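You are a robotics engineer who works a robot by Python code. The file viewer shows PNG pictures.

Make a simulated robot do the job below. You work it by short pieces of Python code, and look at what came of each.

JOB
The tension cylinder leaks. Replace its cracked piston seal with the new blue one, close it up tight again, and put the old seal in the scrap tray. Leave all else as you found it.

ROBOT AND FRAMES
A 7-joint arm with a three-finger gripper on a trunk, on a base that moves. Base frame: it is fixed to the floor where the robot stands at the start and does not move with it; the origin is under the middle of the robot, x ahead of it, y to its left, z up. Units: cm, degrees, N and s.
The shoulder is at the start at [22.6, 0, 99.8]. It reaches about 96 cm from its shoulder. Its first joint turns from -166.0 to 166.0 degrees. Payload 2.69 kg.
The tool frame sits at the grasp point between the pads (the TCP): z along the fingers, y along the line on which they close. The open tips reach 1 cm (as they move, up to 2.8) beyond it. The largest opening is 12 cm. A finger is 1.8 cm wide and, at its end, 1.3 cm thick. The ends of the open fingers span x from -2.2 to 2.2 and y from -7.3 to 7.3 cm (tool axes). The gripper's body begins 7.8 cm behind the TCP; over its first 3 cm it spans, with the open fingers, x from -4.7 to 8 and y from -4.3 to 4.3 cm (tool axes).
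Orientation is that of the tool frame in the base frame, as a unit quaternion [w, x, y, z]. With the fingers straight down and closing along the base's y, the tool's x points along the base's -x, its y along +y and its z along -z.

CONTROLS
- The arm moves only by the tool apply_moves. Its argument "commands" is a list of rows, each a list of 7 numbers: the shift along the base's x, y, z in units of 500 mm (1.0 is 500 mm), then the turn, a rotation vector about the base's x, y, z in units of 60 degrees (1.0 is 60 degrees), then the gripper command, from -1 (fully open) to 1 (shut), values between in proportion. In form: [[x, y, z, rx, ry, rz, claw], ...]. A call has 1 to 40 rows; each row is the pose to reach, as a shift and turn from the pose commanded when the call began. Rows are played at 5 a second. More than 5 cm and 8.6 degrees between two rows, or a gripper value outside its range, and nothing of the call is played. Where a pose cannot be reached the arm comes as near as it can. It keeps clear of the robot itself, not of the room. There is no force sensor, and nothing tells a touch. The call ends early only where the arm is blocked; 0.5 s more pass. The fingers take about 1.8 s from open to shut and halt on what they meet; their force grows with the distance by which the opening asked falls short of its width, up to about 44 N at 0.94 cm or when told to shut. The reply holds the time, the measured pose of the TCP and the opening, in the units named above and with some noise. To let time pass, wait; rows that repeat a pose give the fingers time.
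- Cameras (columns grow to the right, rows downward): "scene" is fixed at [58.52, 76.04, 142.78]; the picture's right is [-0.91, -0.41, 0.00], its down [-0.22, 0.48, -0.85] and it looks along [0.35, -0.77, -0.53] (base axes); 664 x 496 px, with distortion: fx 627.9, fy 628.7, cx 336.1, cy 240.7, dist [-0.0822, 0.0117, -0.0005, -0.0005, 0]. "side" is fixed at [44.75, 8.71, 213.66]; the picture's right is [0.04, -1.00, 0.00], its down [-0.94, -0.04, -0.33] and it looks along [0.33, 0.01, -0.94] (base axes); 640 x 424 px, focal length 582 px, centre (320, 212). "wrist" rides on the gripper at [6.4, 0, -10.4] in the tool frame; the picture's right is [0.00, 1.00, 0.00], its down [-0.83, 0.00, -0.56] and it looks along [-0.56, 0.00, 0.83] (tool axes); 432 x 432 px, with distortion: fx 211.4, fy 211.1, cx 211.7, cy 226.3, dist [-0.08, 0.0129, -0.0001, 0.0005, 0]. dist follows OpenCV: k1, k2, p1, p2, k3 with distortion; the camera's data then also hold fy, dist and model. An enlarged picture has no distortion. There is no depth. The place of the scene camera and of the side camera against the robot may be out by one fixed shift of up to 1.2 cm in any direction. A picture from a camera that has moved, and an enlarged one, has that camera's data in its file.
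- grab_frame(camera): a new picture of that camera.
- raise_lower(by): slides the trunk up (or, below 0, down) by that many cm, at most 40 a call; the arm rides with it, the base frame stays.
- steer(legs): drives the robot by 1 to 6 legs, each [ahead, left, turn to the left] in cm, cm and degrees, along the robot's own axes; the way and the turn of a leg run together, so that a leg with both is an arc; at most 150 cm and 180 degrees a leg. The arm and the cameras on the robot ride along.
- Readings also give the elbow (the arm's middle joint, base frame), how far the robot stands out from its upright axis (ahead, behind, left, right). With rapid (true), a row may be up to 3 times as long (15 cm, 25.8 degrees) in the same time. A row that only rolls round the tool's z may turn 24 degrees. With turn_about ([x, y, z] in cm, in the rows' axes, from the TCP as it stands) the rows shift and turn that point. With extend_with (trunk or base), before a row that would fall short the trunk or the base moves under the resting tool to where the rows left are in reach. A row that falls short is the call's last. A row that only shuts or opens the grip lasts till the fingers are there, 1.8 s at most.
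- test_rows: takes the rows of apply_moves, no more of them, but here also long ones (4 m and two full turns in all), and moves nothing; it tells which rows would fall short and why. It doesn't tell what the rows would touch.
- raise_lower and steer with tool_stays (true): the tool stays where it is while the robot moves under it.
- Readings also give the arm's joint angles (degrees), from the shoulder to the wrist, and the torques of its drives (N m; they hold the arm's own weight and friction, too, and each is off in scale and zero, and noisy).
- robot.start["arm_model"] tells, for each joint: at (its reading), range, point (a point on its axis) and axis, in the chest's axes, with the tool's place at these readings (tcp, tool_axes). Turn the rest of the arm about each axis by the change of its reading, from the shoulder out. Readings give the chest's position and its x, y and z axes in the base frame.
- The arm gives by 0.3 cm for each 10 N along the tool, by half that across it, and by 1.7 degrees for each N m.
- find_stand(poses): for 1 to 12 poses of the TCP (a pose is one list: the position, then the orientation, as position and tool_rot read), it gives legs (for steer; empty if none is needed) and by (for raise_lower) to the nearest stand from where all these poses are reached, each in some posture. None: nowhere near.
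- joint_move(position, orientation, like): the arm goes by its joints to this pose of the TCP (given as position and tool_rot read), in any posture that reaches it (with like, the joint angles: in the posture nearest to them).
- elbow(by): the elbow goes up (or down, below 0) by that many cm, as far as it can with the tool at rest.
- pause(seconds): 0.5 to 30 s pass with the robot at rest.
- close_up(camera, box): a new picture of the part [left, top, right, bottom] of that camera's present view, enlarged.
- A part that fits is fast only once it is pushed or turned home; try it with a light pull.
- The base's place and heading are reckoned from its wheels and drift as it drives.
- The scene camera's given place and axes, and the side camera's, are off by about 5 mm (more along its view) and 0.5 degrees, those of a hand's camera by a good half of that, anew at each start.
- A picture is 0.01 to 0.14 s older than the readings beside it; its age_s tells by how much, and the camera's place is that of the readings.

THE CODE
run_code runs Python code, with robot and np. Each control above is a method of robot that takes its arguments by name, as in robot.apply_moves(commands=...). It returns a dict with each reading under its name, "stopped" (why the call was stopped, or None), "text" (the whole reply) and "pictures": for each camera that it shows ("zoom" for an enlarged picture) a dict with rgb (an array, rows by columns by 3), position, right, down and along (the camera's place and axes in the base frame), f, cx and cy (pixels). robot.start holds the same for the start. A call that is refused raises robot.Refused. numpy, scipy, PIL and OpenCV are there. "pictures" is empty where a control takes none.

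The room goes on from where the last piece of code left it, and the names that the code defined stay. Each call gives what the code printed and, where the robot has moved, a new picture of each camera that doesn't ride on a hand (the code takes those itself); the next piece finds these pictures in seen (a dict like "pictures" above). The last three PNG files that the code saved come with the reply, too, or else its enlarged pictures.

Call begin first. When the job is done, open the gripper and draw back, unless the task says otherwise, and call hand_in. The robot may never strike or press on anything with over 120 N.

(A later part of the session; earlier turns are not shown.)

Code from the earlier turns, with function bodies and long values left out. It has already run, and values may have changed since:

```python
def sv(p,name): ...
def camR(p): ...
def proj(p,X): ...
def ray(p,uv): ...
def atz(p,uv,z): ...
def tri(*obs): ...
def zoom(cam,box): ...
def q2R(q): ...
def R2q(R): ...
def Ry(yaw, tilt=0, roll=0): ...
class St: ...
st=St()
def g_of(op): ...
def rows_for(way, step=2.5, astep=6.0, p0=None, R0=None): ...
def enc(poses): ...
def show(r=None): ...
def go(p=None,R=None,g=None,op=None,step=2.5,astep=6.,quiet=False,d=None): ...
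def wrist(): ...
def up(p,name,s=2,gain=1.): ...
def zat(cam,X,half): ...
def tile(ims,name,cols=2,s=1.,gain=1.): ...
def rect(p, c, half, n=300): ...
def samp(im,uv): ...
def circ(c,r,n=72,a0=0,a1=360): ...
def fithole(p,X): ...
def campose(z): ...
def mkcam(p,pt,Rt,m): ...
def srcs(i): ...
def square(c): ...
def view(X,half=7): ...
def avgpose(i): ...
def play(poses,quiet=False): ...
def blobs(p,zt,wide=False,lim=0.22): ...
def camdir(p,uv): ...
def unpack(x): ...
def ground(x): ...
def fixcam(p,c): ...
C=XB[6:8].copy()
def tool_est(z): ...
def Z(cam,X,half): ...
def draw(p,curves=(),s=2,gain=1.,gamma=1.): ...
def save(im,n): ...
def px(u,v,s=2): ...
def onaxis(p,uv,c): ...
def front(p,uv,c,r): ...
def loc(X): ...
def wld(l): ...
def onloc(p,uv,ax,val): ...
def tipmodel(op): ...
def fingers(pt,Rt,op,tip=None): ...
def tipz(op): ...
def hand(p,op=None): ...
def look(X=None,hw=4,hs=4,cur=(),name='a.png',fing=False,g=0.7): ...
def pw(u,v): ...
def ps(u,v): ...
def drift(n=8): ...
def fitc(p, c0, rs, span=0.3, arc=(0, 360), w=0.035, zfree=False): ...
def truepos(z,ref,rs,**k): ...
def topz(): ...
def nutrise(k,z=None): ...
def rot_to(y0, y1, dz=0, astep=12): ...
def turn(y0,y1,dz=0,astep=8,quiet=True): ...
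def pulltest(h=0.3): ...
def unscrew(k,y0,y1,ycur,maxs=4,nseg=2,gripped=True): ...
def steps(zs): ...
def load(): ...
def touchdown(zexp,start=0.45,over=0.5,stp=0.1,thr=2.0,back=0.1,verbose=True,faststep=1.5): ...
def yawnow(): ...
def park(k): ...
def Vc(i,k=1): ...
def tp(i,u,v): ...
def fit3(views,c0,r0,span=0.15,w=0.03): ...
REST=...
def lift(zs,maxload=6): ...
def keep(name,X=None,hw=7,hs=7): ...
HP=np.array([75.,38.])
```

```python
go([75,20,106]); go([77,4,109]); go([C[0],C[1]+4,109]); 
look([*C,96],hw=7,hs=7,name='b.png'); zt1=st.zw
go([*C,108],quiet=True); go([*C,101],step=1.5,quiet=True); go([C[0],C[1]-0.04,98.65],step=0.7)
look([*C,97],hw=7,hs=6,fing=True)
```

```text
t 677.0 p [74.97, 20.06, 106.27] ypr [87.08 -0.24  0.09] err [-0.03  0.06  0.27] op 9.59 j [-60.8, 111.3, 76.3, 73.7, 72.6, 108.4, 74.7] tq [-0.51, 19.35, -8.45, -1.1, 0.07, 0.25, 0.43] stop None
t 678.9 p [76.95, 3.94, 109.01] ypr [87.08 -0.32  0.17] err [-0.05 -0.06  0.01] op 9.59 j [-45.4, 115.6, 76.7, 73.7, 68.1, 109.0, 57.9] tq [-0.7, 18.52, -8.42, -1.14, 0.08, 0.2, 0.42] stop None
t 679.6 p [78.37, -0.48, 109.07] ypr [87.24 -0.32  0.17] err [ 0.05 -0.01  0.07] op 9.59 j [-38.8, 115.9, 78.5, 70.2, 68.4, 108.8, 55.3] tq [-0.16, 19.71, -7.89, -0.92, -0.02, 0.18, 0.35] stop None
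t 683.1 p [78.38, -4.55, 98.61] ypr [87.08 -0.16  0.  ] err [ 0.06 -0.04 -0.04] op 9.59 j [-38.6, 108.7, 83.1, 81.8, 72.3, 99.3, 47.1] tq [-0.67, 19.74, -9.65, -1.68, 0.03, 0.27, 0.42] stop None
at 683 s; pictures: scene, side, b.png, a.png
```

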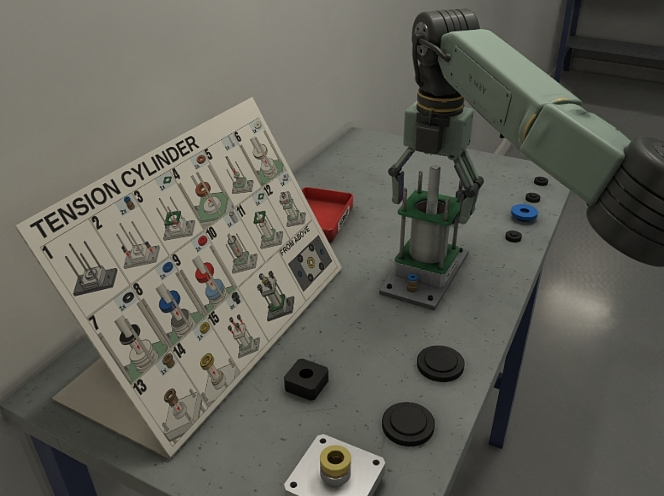

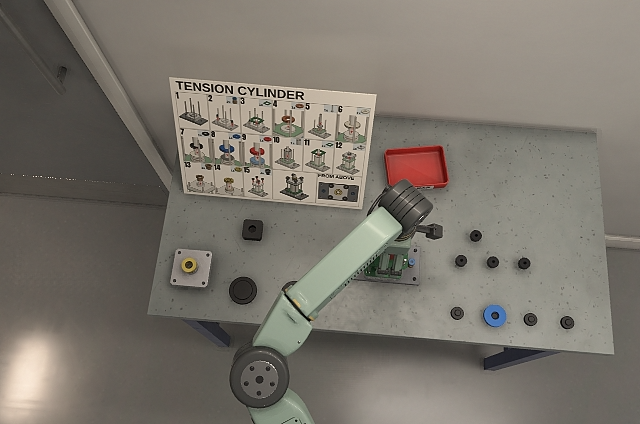

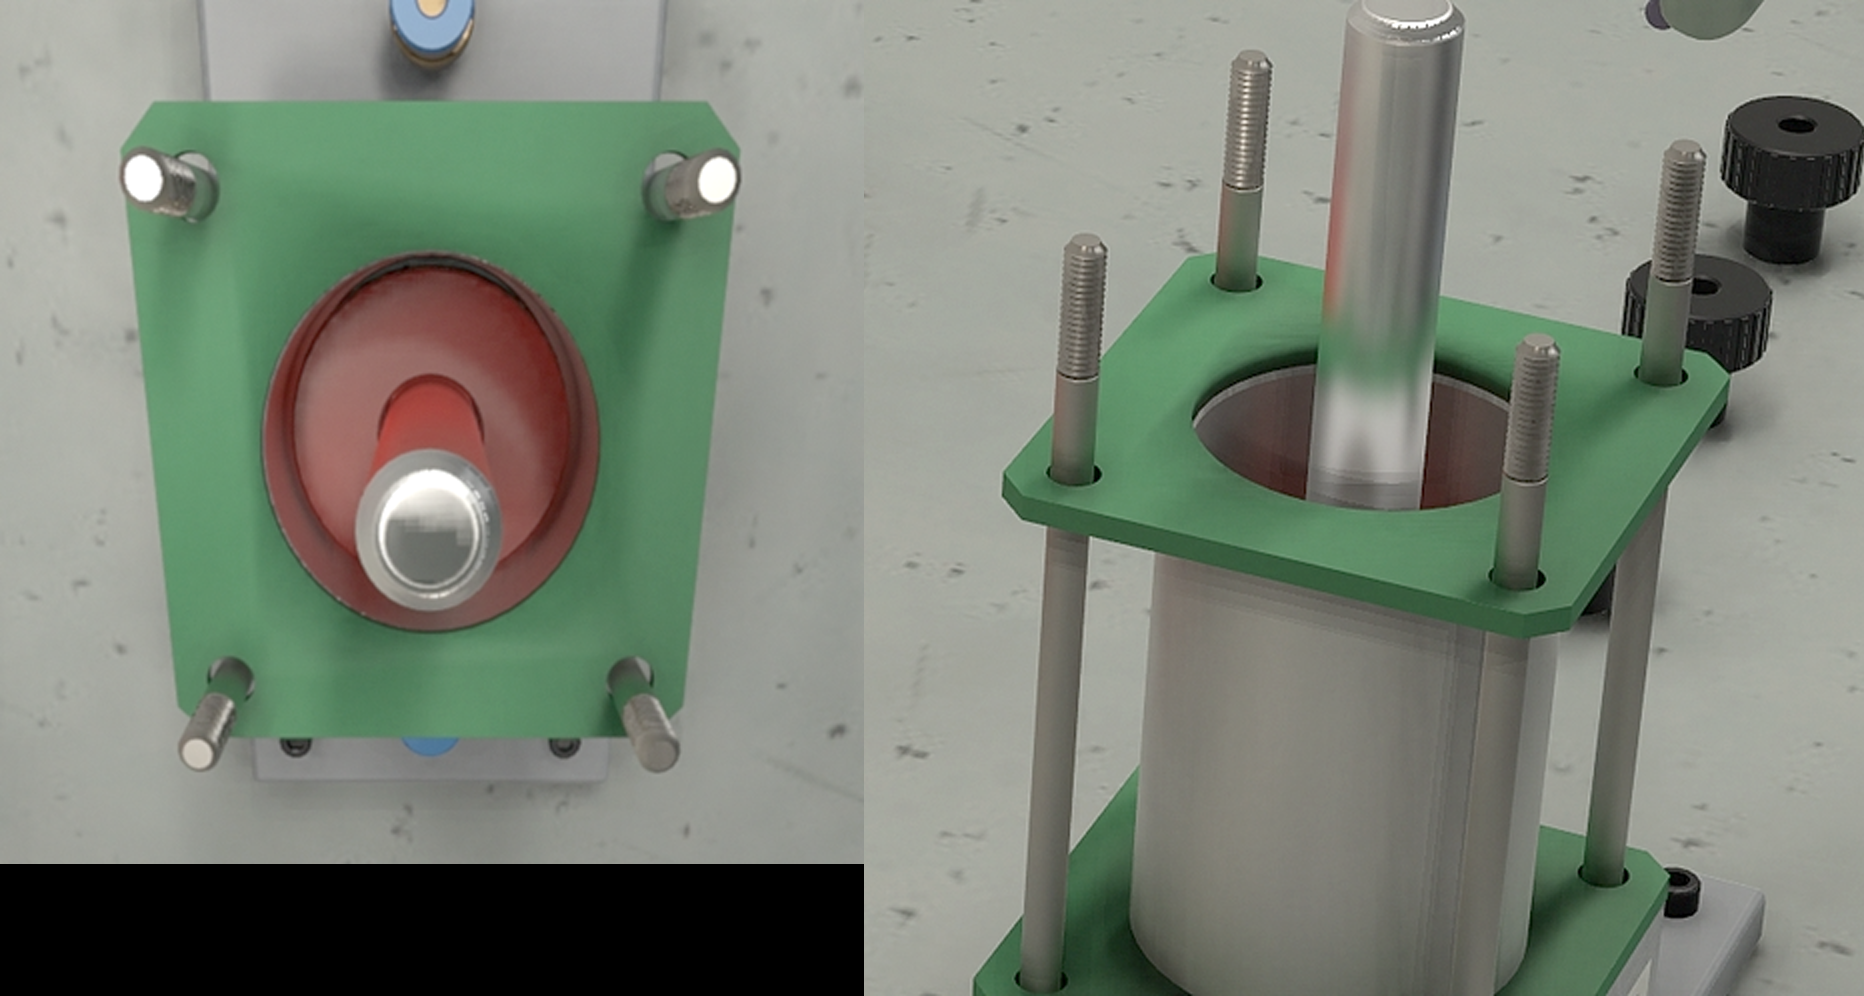

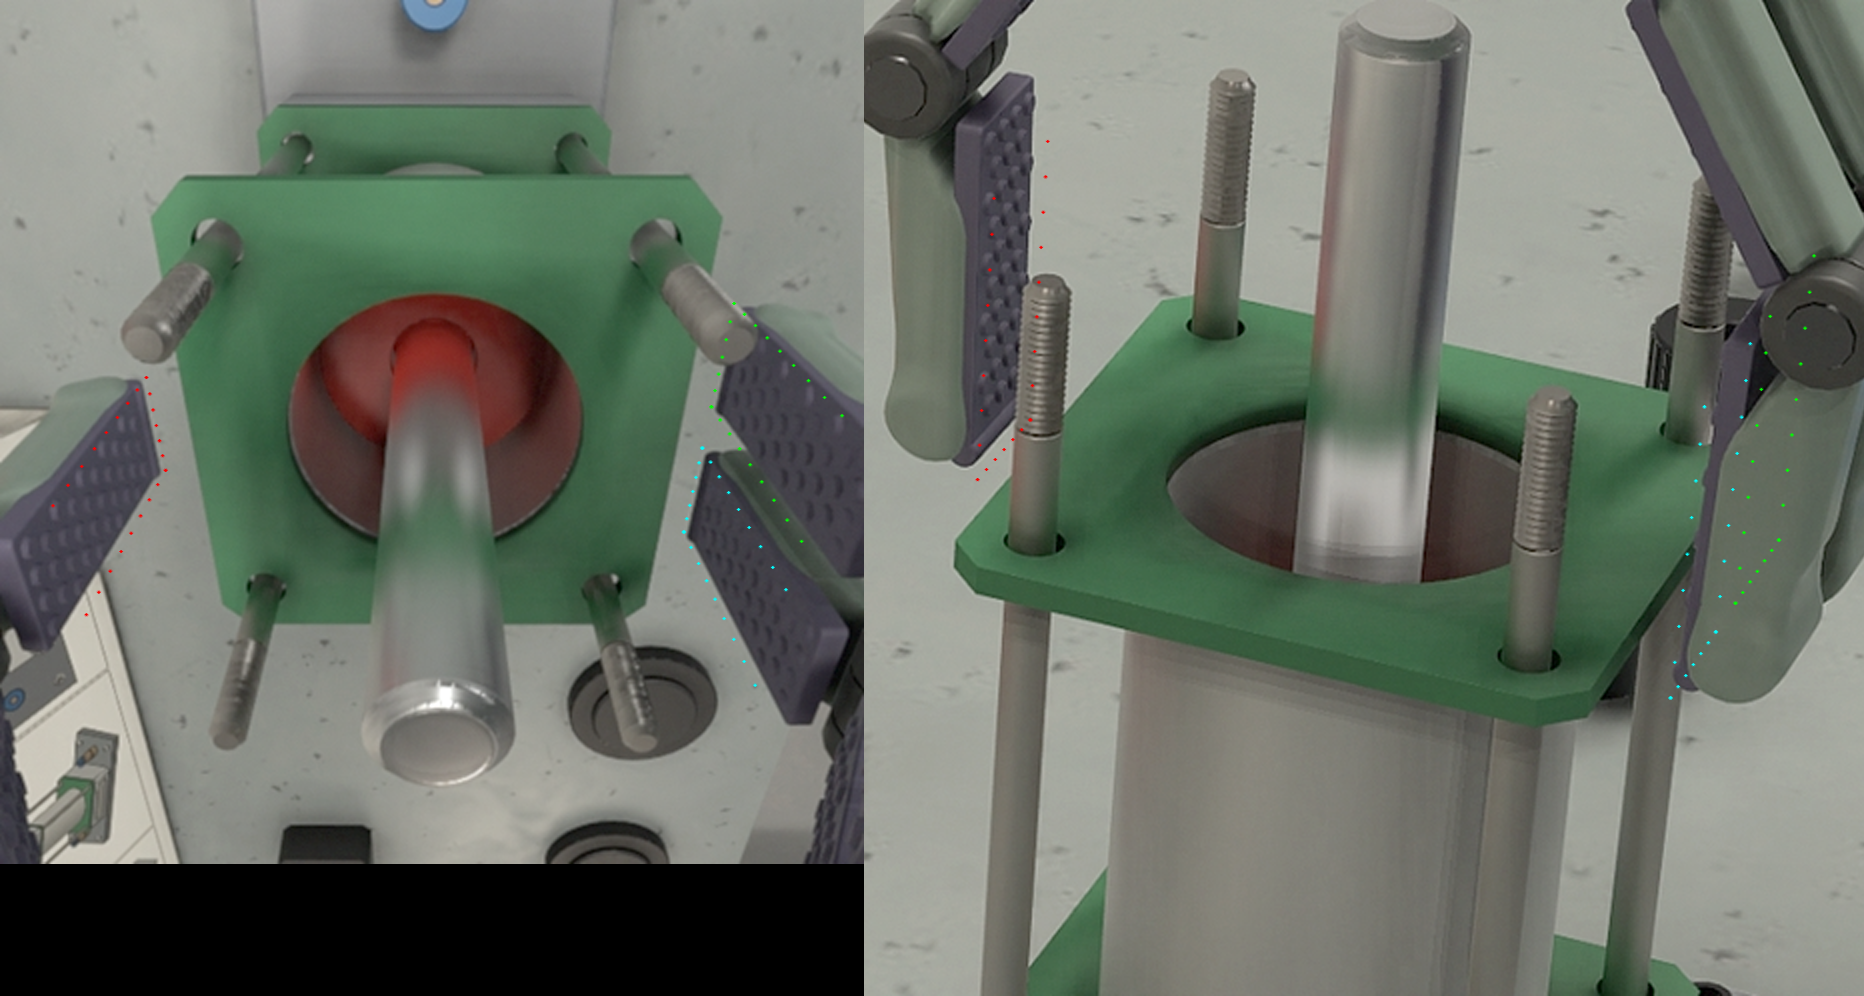

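```python
go(op=8.6,quiet=True); go(op=7.6); robot.pause(seconds=0.5)
look([*C,97],hw=7,hs=6,name='b.png')
go([*C,98.65],quiet=True)
lift([98.9,99.3,100,100.7,101.4],maxload=5)
look([*C,99],hw=7,hs=6)
```

```text
t 684.4 p [78.36, -4.54, 98.64] ypr [87.08 -0.24  0.09] err [ 0.04 -0.03 -0.01] op 8.2 j [-38.6, 108.7, 83.1, 81.8, 72.3, 99.4, 47.1] tq [-0.17, 19.41, -8.51, -1.54, 0.03, 0.26, 0.37] stop None
28.439999999999998 [(98.9, 29.7, [0.11, -0.02, 0.02], 8.2), (99.3, 29.1, [0.1, -0.11, 0.1], 8.2), (100.0, 28.2, [0.13, -0.03, 0.02], 8.2), (100.7, 29.1, [0.0, -0.07, 0.02], 8.2), (101.4, 29.0, [0.18, -0.09, 0.14], 8.2)]
at 689 s; pictures: scene, side, b.png, a.png
```

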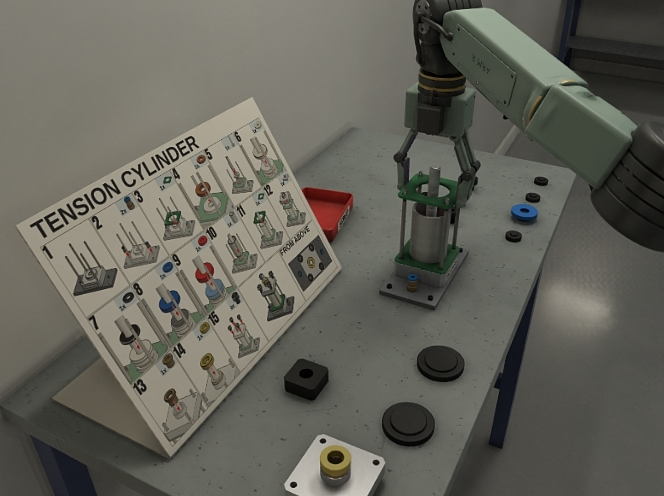

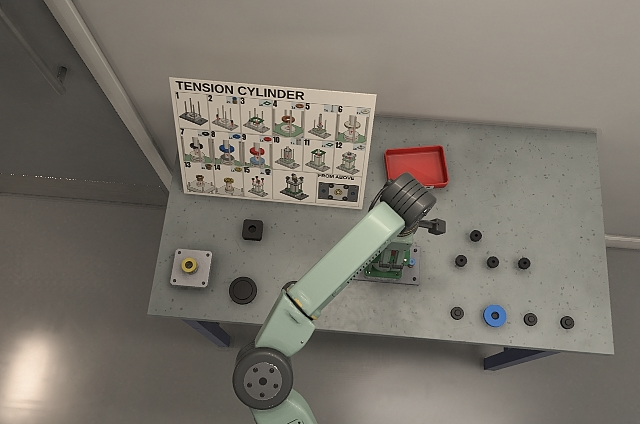

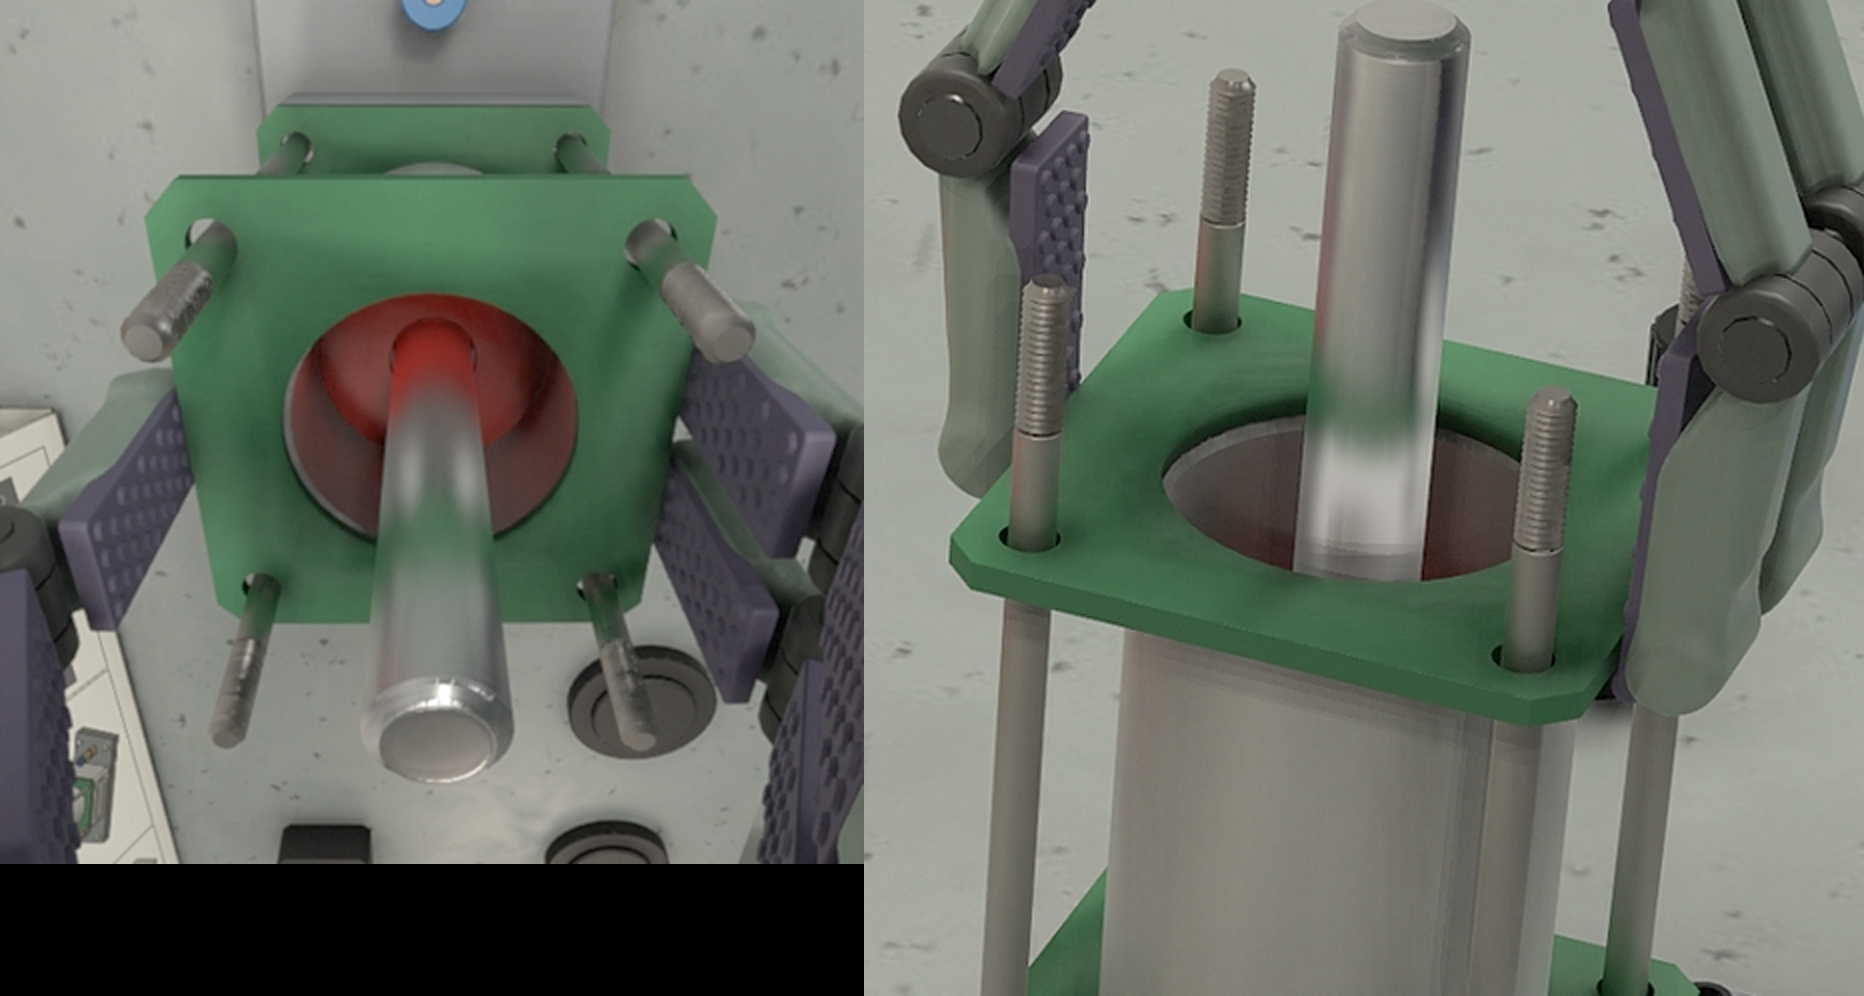

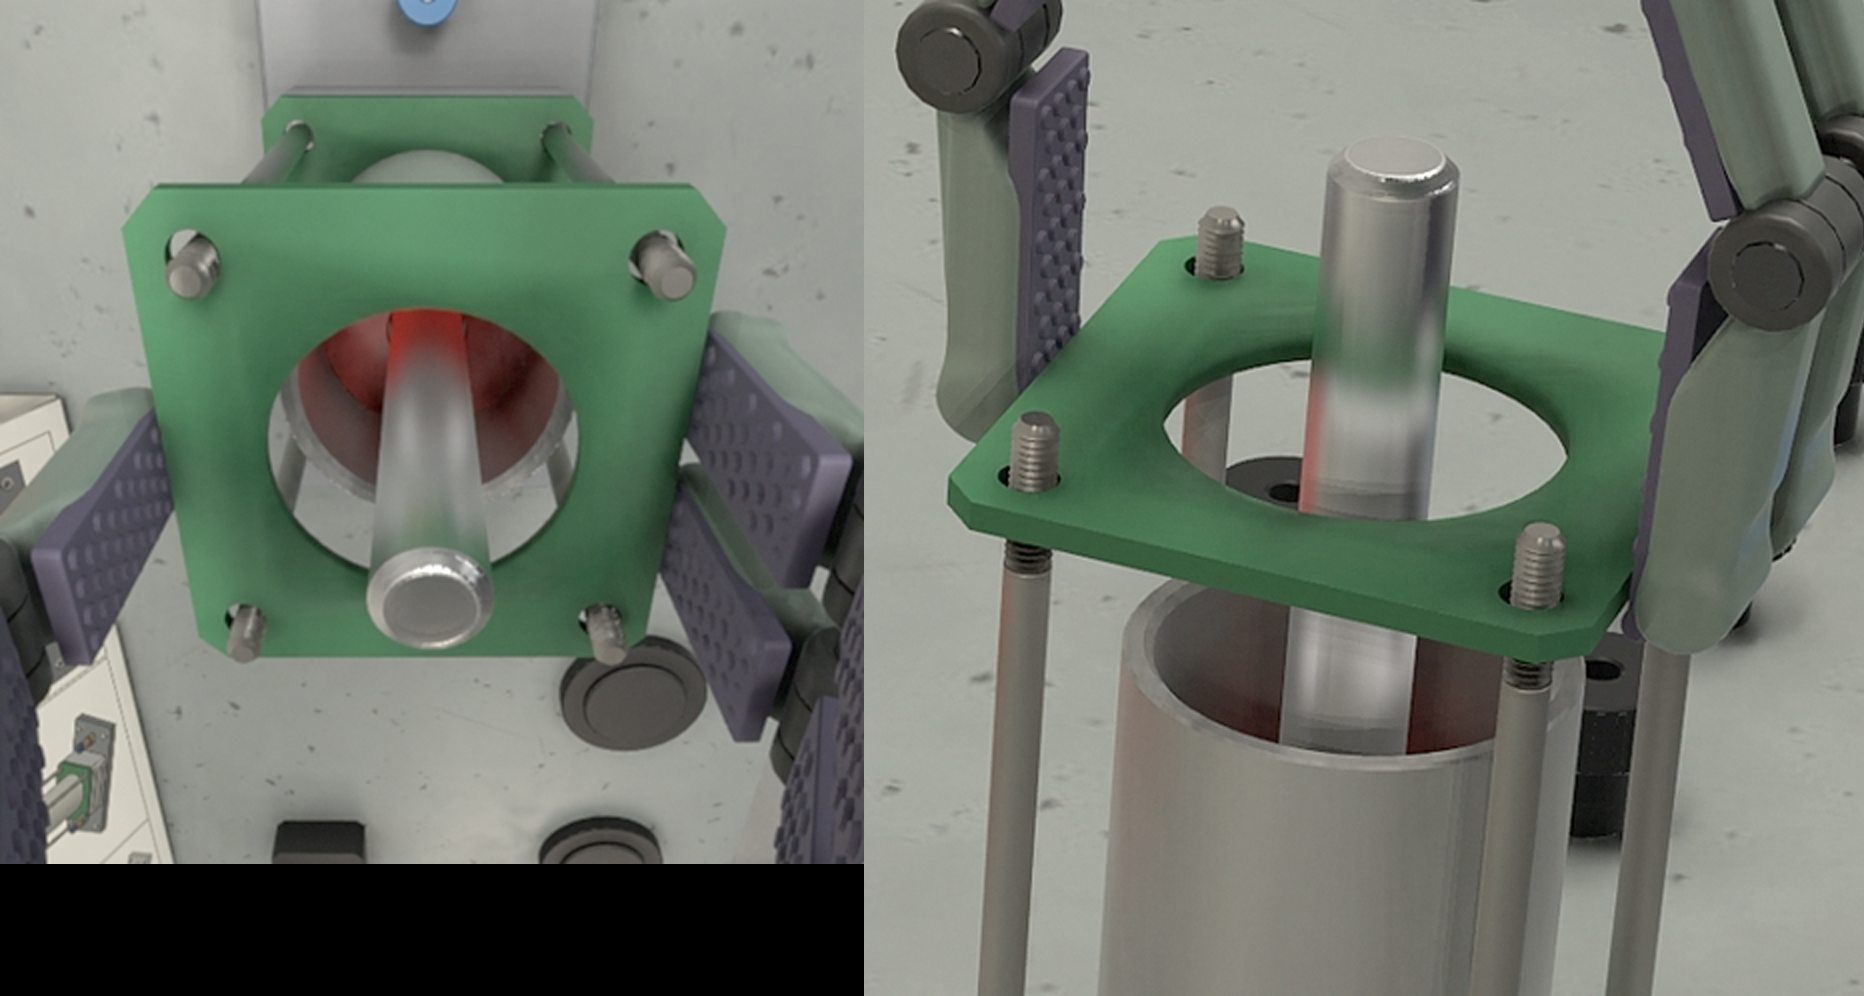

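```python
keep('gasket101.4')
lift([102,102.6,103.2],maxload=5); keep('gasket103.2')
go([*C,108],step=1.2); go([76,6,108]); go([*REST['b2'],97]); go([*REST['b2'],88.7],step=1.2)
look([*REST['b2'],86],hw=7,hs=6,name='b.png')
hit,z=touchdown(87.55,start=0.4,over=0.25,thr=1.8,back=0.08)
look([*REST['b2'],86],hw=7,hs=6)
```

```text
29.0 [(102.0, 28.1, [-0.04, -0.01, 0.01], 8.2), (102.6, 27.9, [-0.11, 0.11, 0.15], 8.2), (103.2, 28.5, [0.08, 0.11, 0.1], 8.2)]
t 691.9 p [78.33, -4.49, 108.14] ypr [87.08 -0.16  0.  ] err [ 0.01 -0.02  0.14] op 8.2 j [-35.2, 115.5, 79.1, 71.5, 68.3, 107.5, 50.9] tq [-0.2, 19.37, -8.14, -1.45, 0.13, 0.21, 0.35] stop None
t 693.3 p [76.08, 5.98, 108.02] ypr [87.16 -0.08  0.08] err [ 0.08 -0.02  0.02] op 8.2 j [-49.3, 114.1, 75.5, 77.2, 68.5, 108.4, 58.4] tq [0.02, 19.13, -7.62, -1.31, 0.12, 0.34, 0.48] stop None
t 695.8 p [70.86, 26.37, 97.18] ypr [87.16 -0.08  0.08] err [ 0.05 -0.04  0.18] op 8.2 j [-72.9, 102.8, 78.4, 85.7, 77.9, 102.3, 77.6] tq [-0.37, 19.88, -9.09, 0.09, 0.1, 0.39, 0.41] stop None
t 697.6 p [70.68, 26.52, 88.85] ypr [87.16 -0.24  0.09] err [-0.13  0.11  0.15] op 8.2 j [-74.3, 96.8, 83.9, 90.6, 83.2, 96.1, 76.0] tq [-0.84, 19.46, -9.75, 0.4, -0.05, 0.3, 0.42] stop None
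touch True [(88.15, 28.4, 0.07), (88.05, 28.9, 0.1), (87.95, 28.6, -0.03), (87.85, 29.2, 0.01), (87.75, 28.2, 0.11), (87.65, 28.3, 0.04), (87.55, 28.9, 0.1), (87.45, 27.0, 0.17), (87.35, 25.7, 0.27)]
at 703 s; pictures: scene, side, b.png, a.png
```

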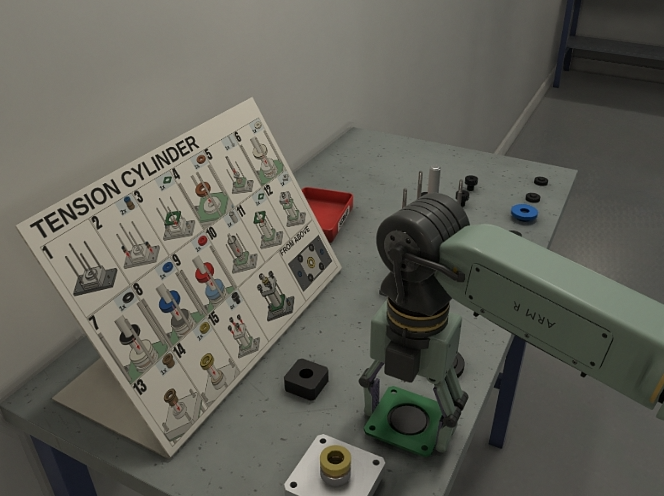

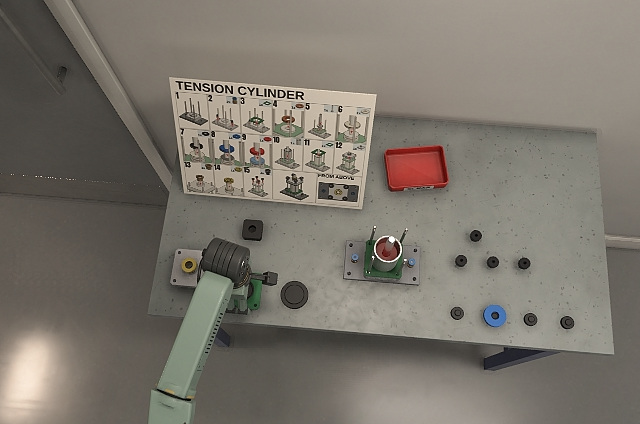

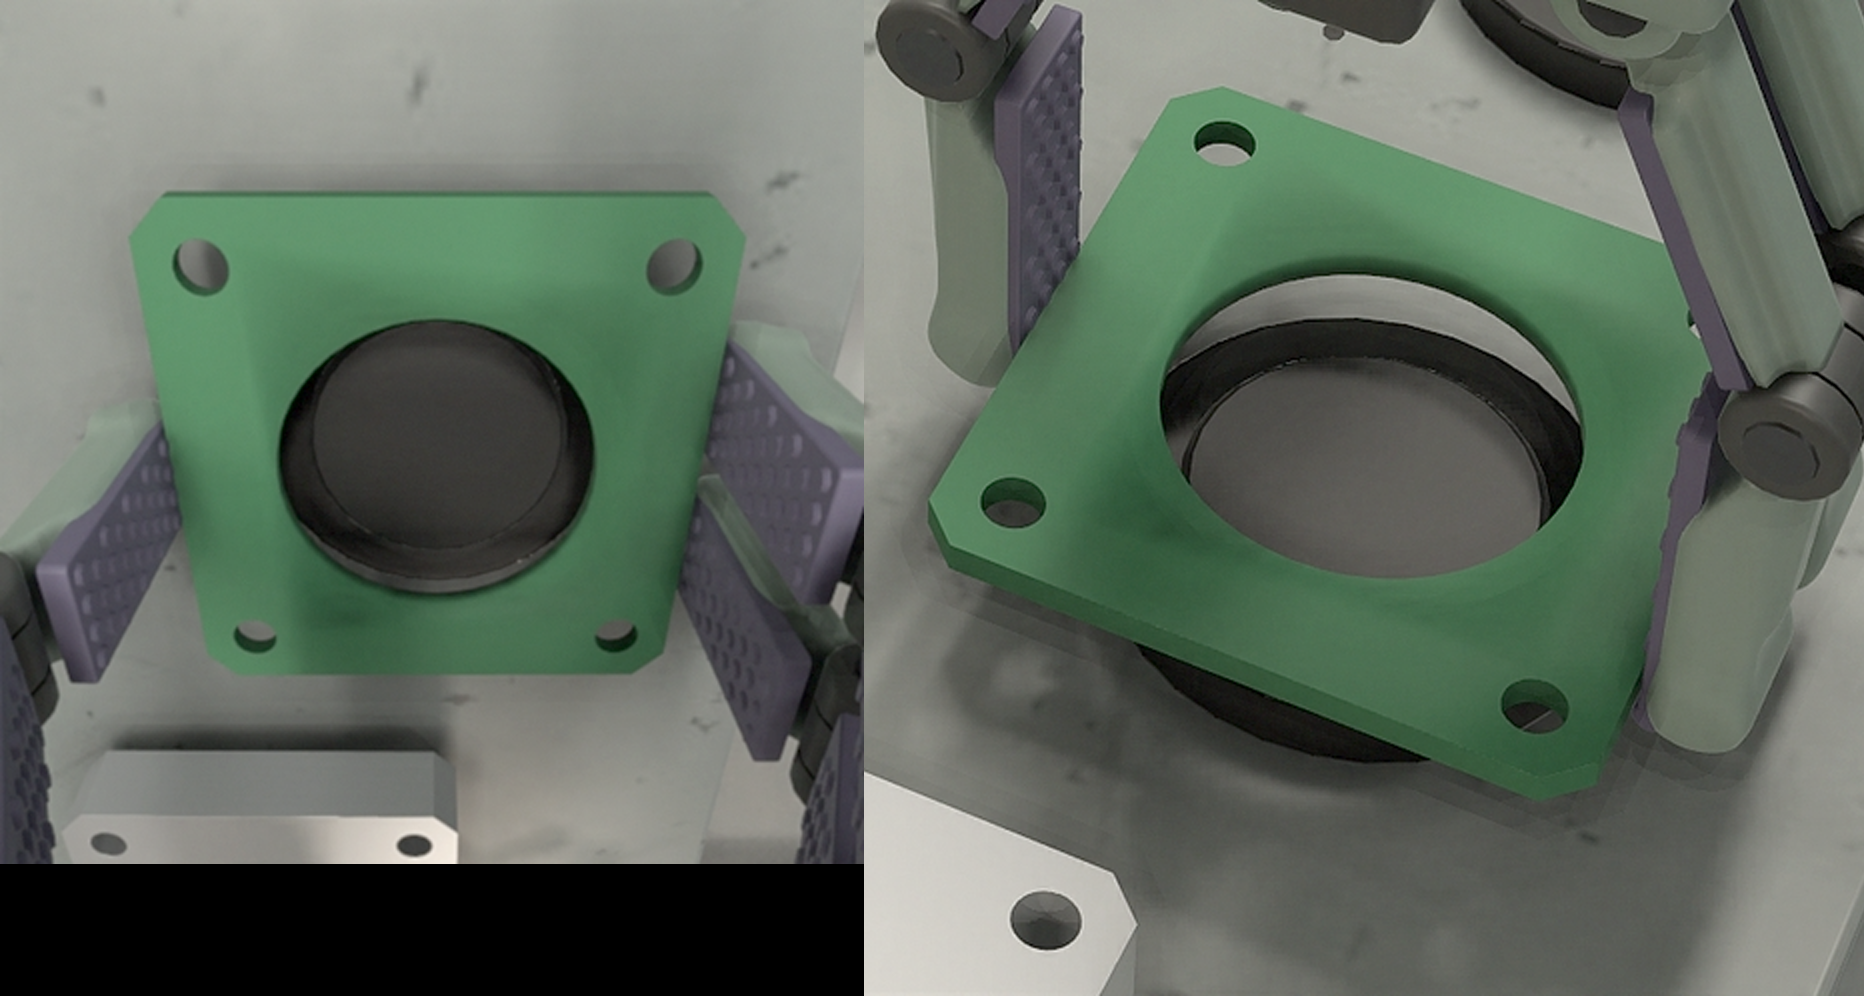

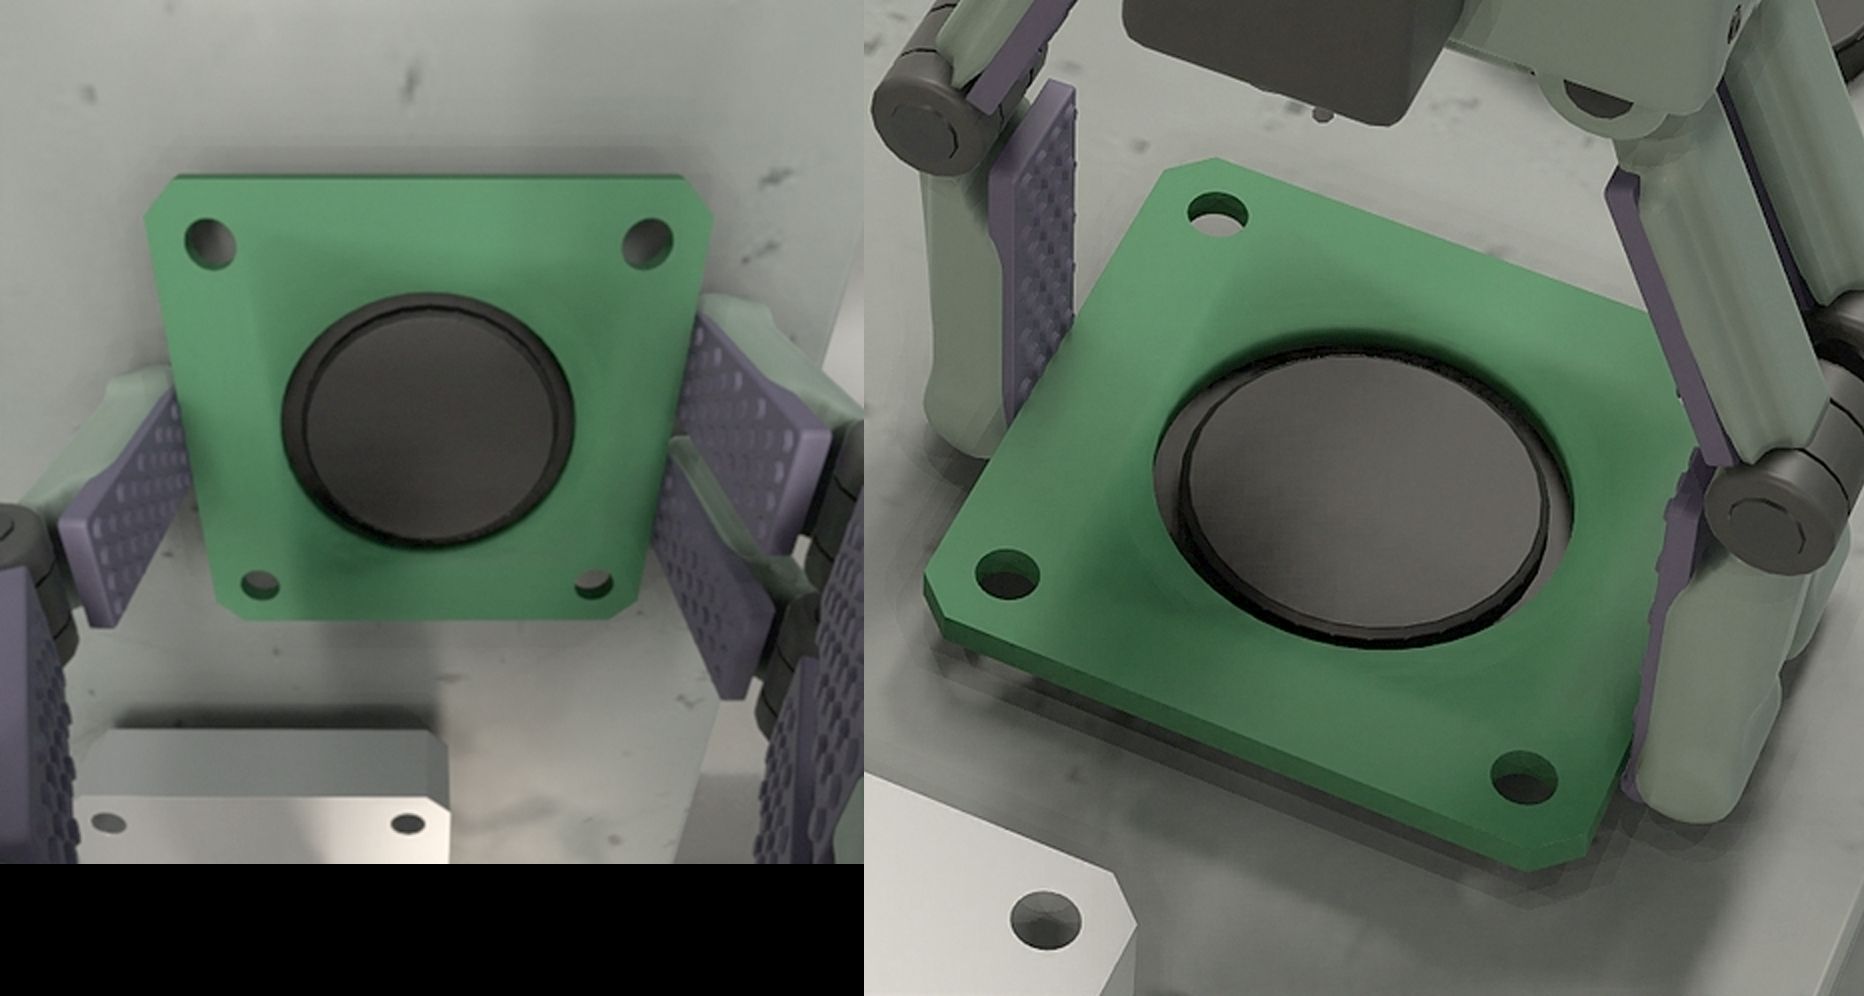

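```python
GASZ=st.p[2]
go(op=8.7,quiet=True); go(op=9.6,quiet=True); go([*REST['b2'],97],step=1.5,quiet=True); go([76,8,108],quiet=True); go([*C,108],op=7.0)
r=robot.elbow(by=3); st.last=r; show()
go([*C,104.5],step=1.5,quiet=True); look([*C,99],hw=7,hs=6,name='b.png')
go([*C,99],step=1,quiet=True); go([*C,96.8],step=0.6)
look([*C,98],hw=7,hs=8)
```

```text
t 709.5 p [78.38, -4.39, 108.24] ypr [87.08  0.08  0.08] err [0.06 0.08 0.24] op 7.01 j [-35.2, 115.4, 79.1, 71.2, 68.3, 107.6, 51.0] tq [-0.83, 19.15, -8.18, -1.57, 0.09, 0.21, 0.35] stop None
t 710.2 p [78.34, -4.38, 108.2] ypr [87.08  0.08  0.08] err [0.02 0.09 0.2 ] op 7.01 j [-36.2, 122.2, 88.2, 71.4, 59.5, 101.4, 54.1] tq [-1.14, 18.53, -7.83, -2.91, 0.02, 0.18, 0.41] stop None
t 713.9 p [78.3, -4.35, 96.91] ypr [87.08  0.25  0.07] err [-0.02  0.12  0.11] op 7.01 j [-39.5, 112.3, 89.4, 83.4, 67.8, 93.0, 48.3] tq [-0.58, 18.61, -8.92, -2.54, 0.06, 0.25, 0.48] stop None
at 714 s; pictures: scene, side, b.png, a.png
```

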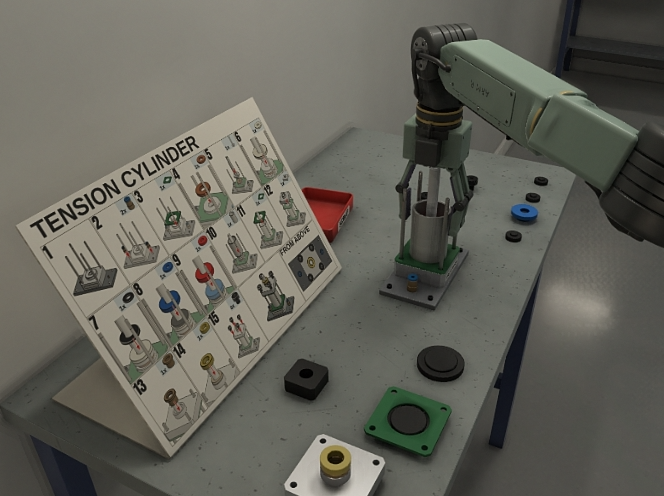

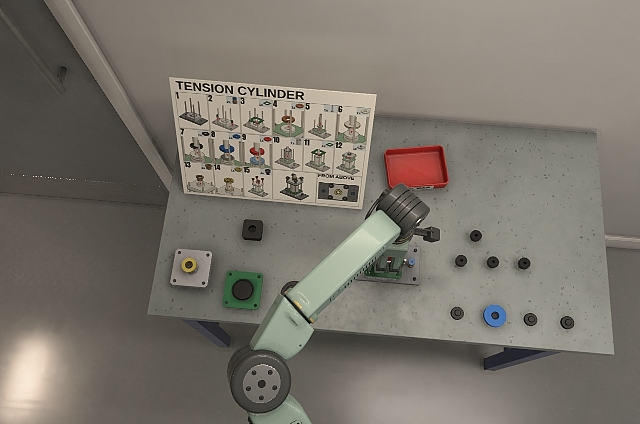

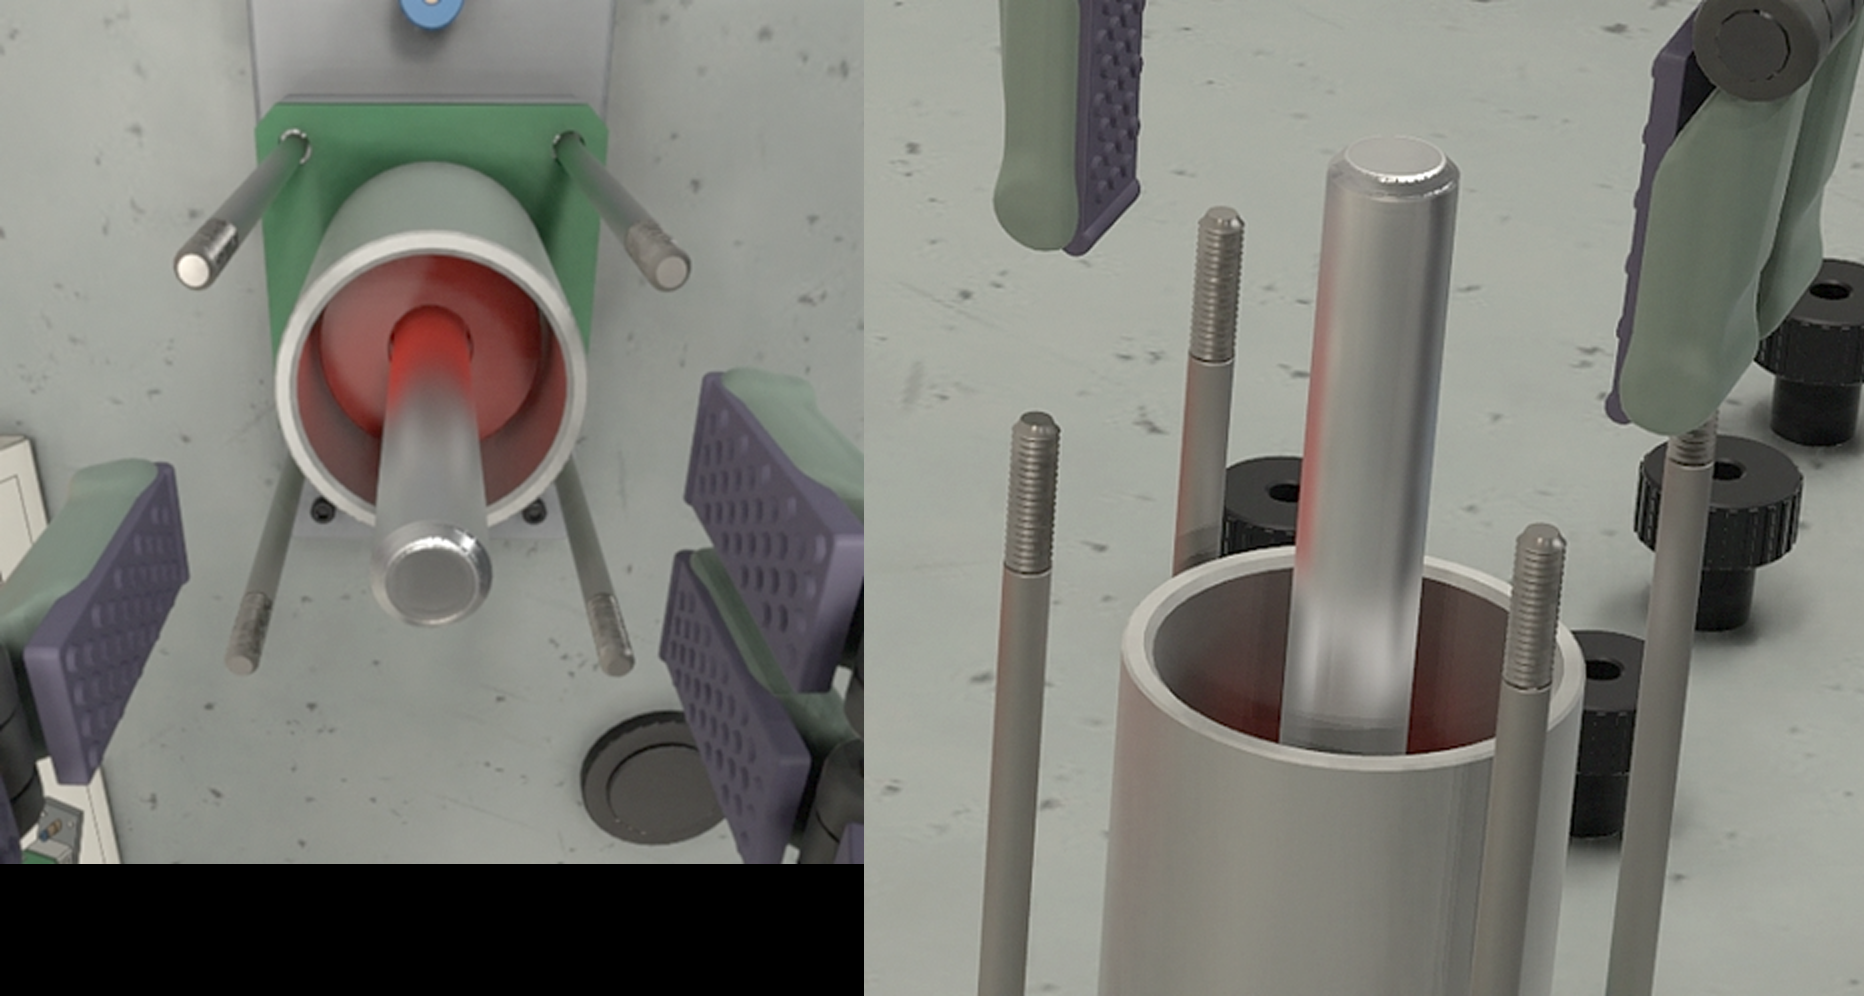

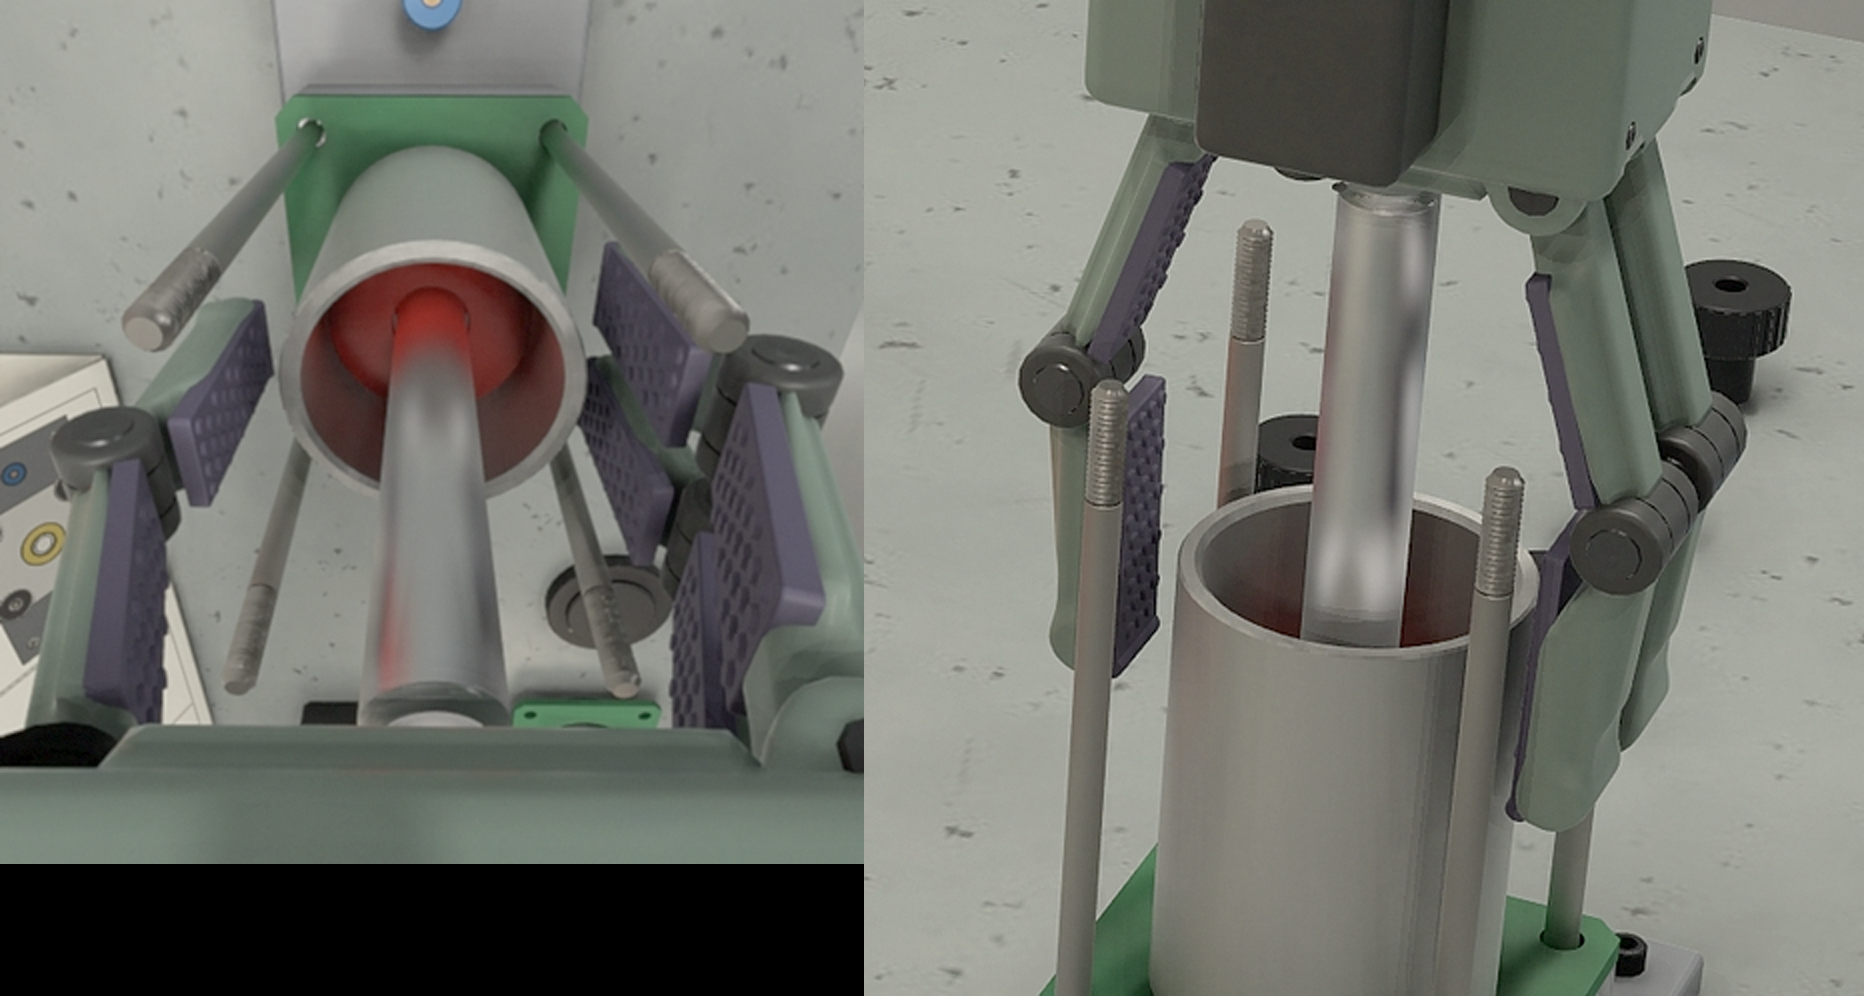

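```python
drift(30)
go([C[0]-0.03,C[1]-0.03,96.8],quiet=True); go(op=6.1,quiet=True); go(g=1)
keep('tube96.8',[*C,95],hs=9)
lift([97,97.3,97.8,98.4,99,99.6],maxload=6)
look([*C,95],hw=7,hs=9)
```

```text
drift [0.015 0.006 0.11 ] [0.091 0.054 0.011]
t 716.3 p [78.3, -4.57, 96.95] ypr [87.08  0.25  0.07] err [ 0.01 -0.07  0.15] op 5.72 j [-39.5, 112.3, 89.3, 83.5, 67.8, 93.0, 48.2] tq [-0.41, 18.83, -8.88, -2.47, 0.01, 0.3, 0.49] stop None
27.71 [(97.0, 29.4, [-0.03, 0.11, -0.03], 5.72), (97.3, 29.6, [-0.01, 0.12, 0.0], 5.72), (97.8, 29.0, [0.02, 0.04, 0.2], 5.72), (98.4, 27.9, [0.03, 0.04, 0.13], 5.72), (99.0, 29.5, [0.05, -0.09, 0.14], 5.72), (99.6, 28.8, [-0.11, -0.04, -0.02], 5.72)]
at 720 s; pictures: scene, side, a.png
```

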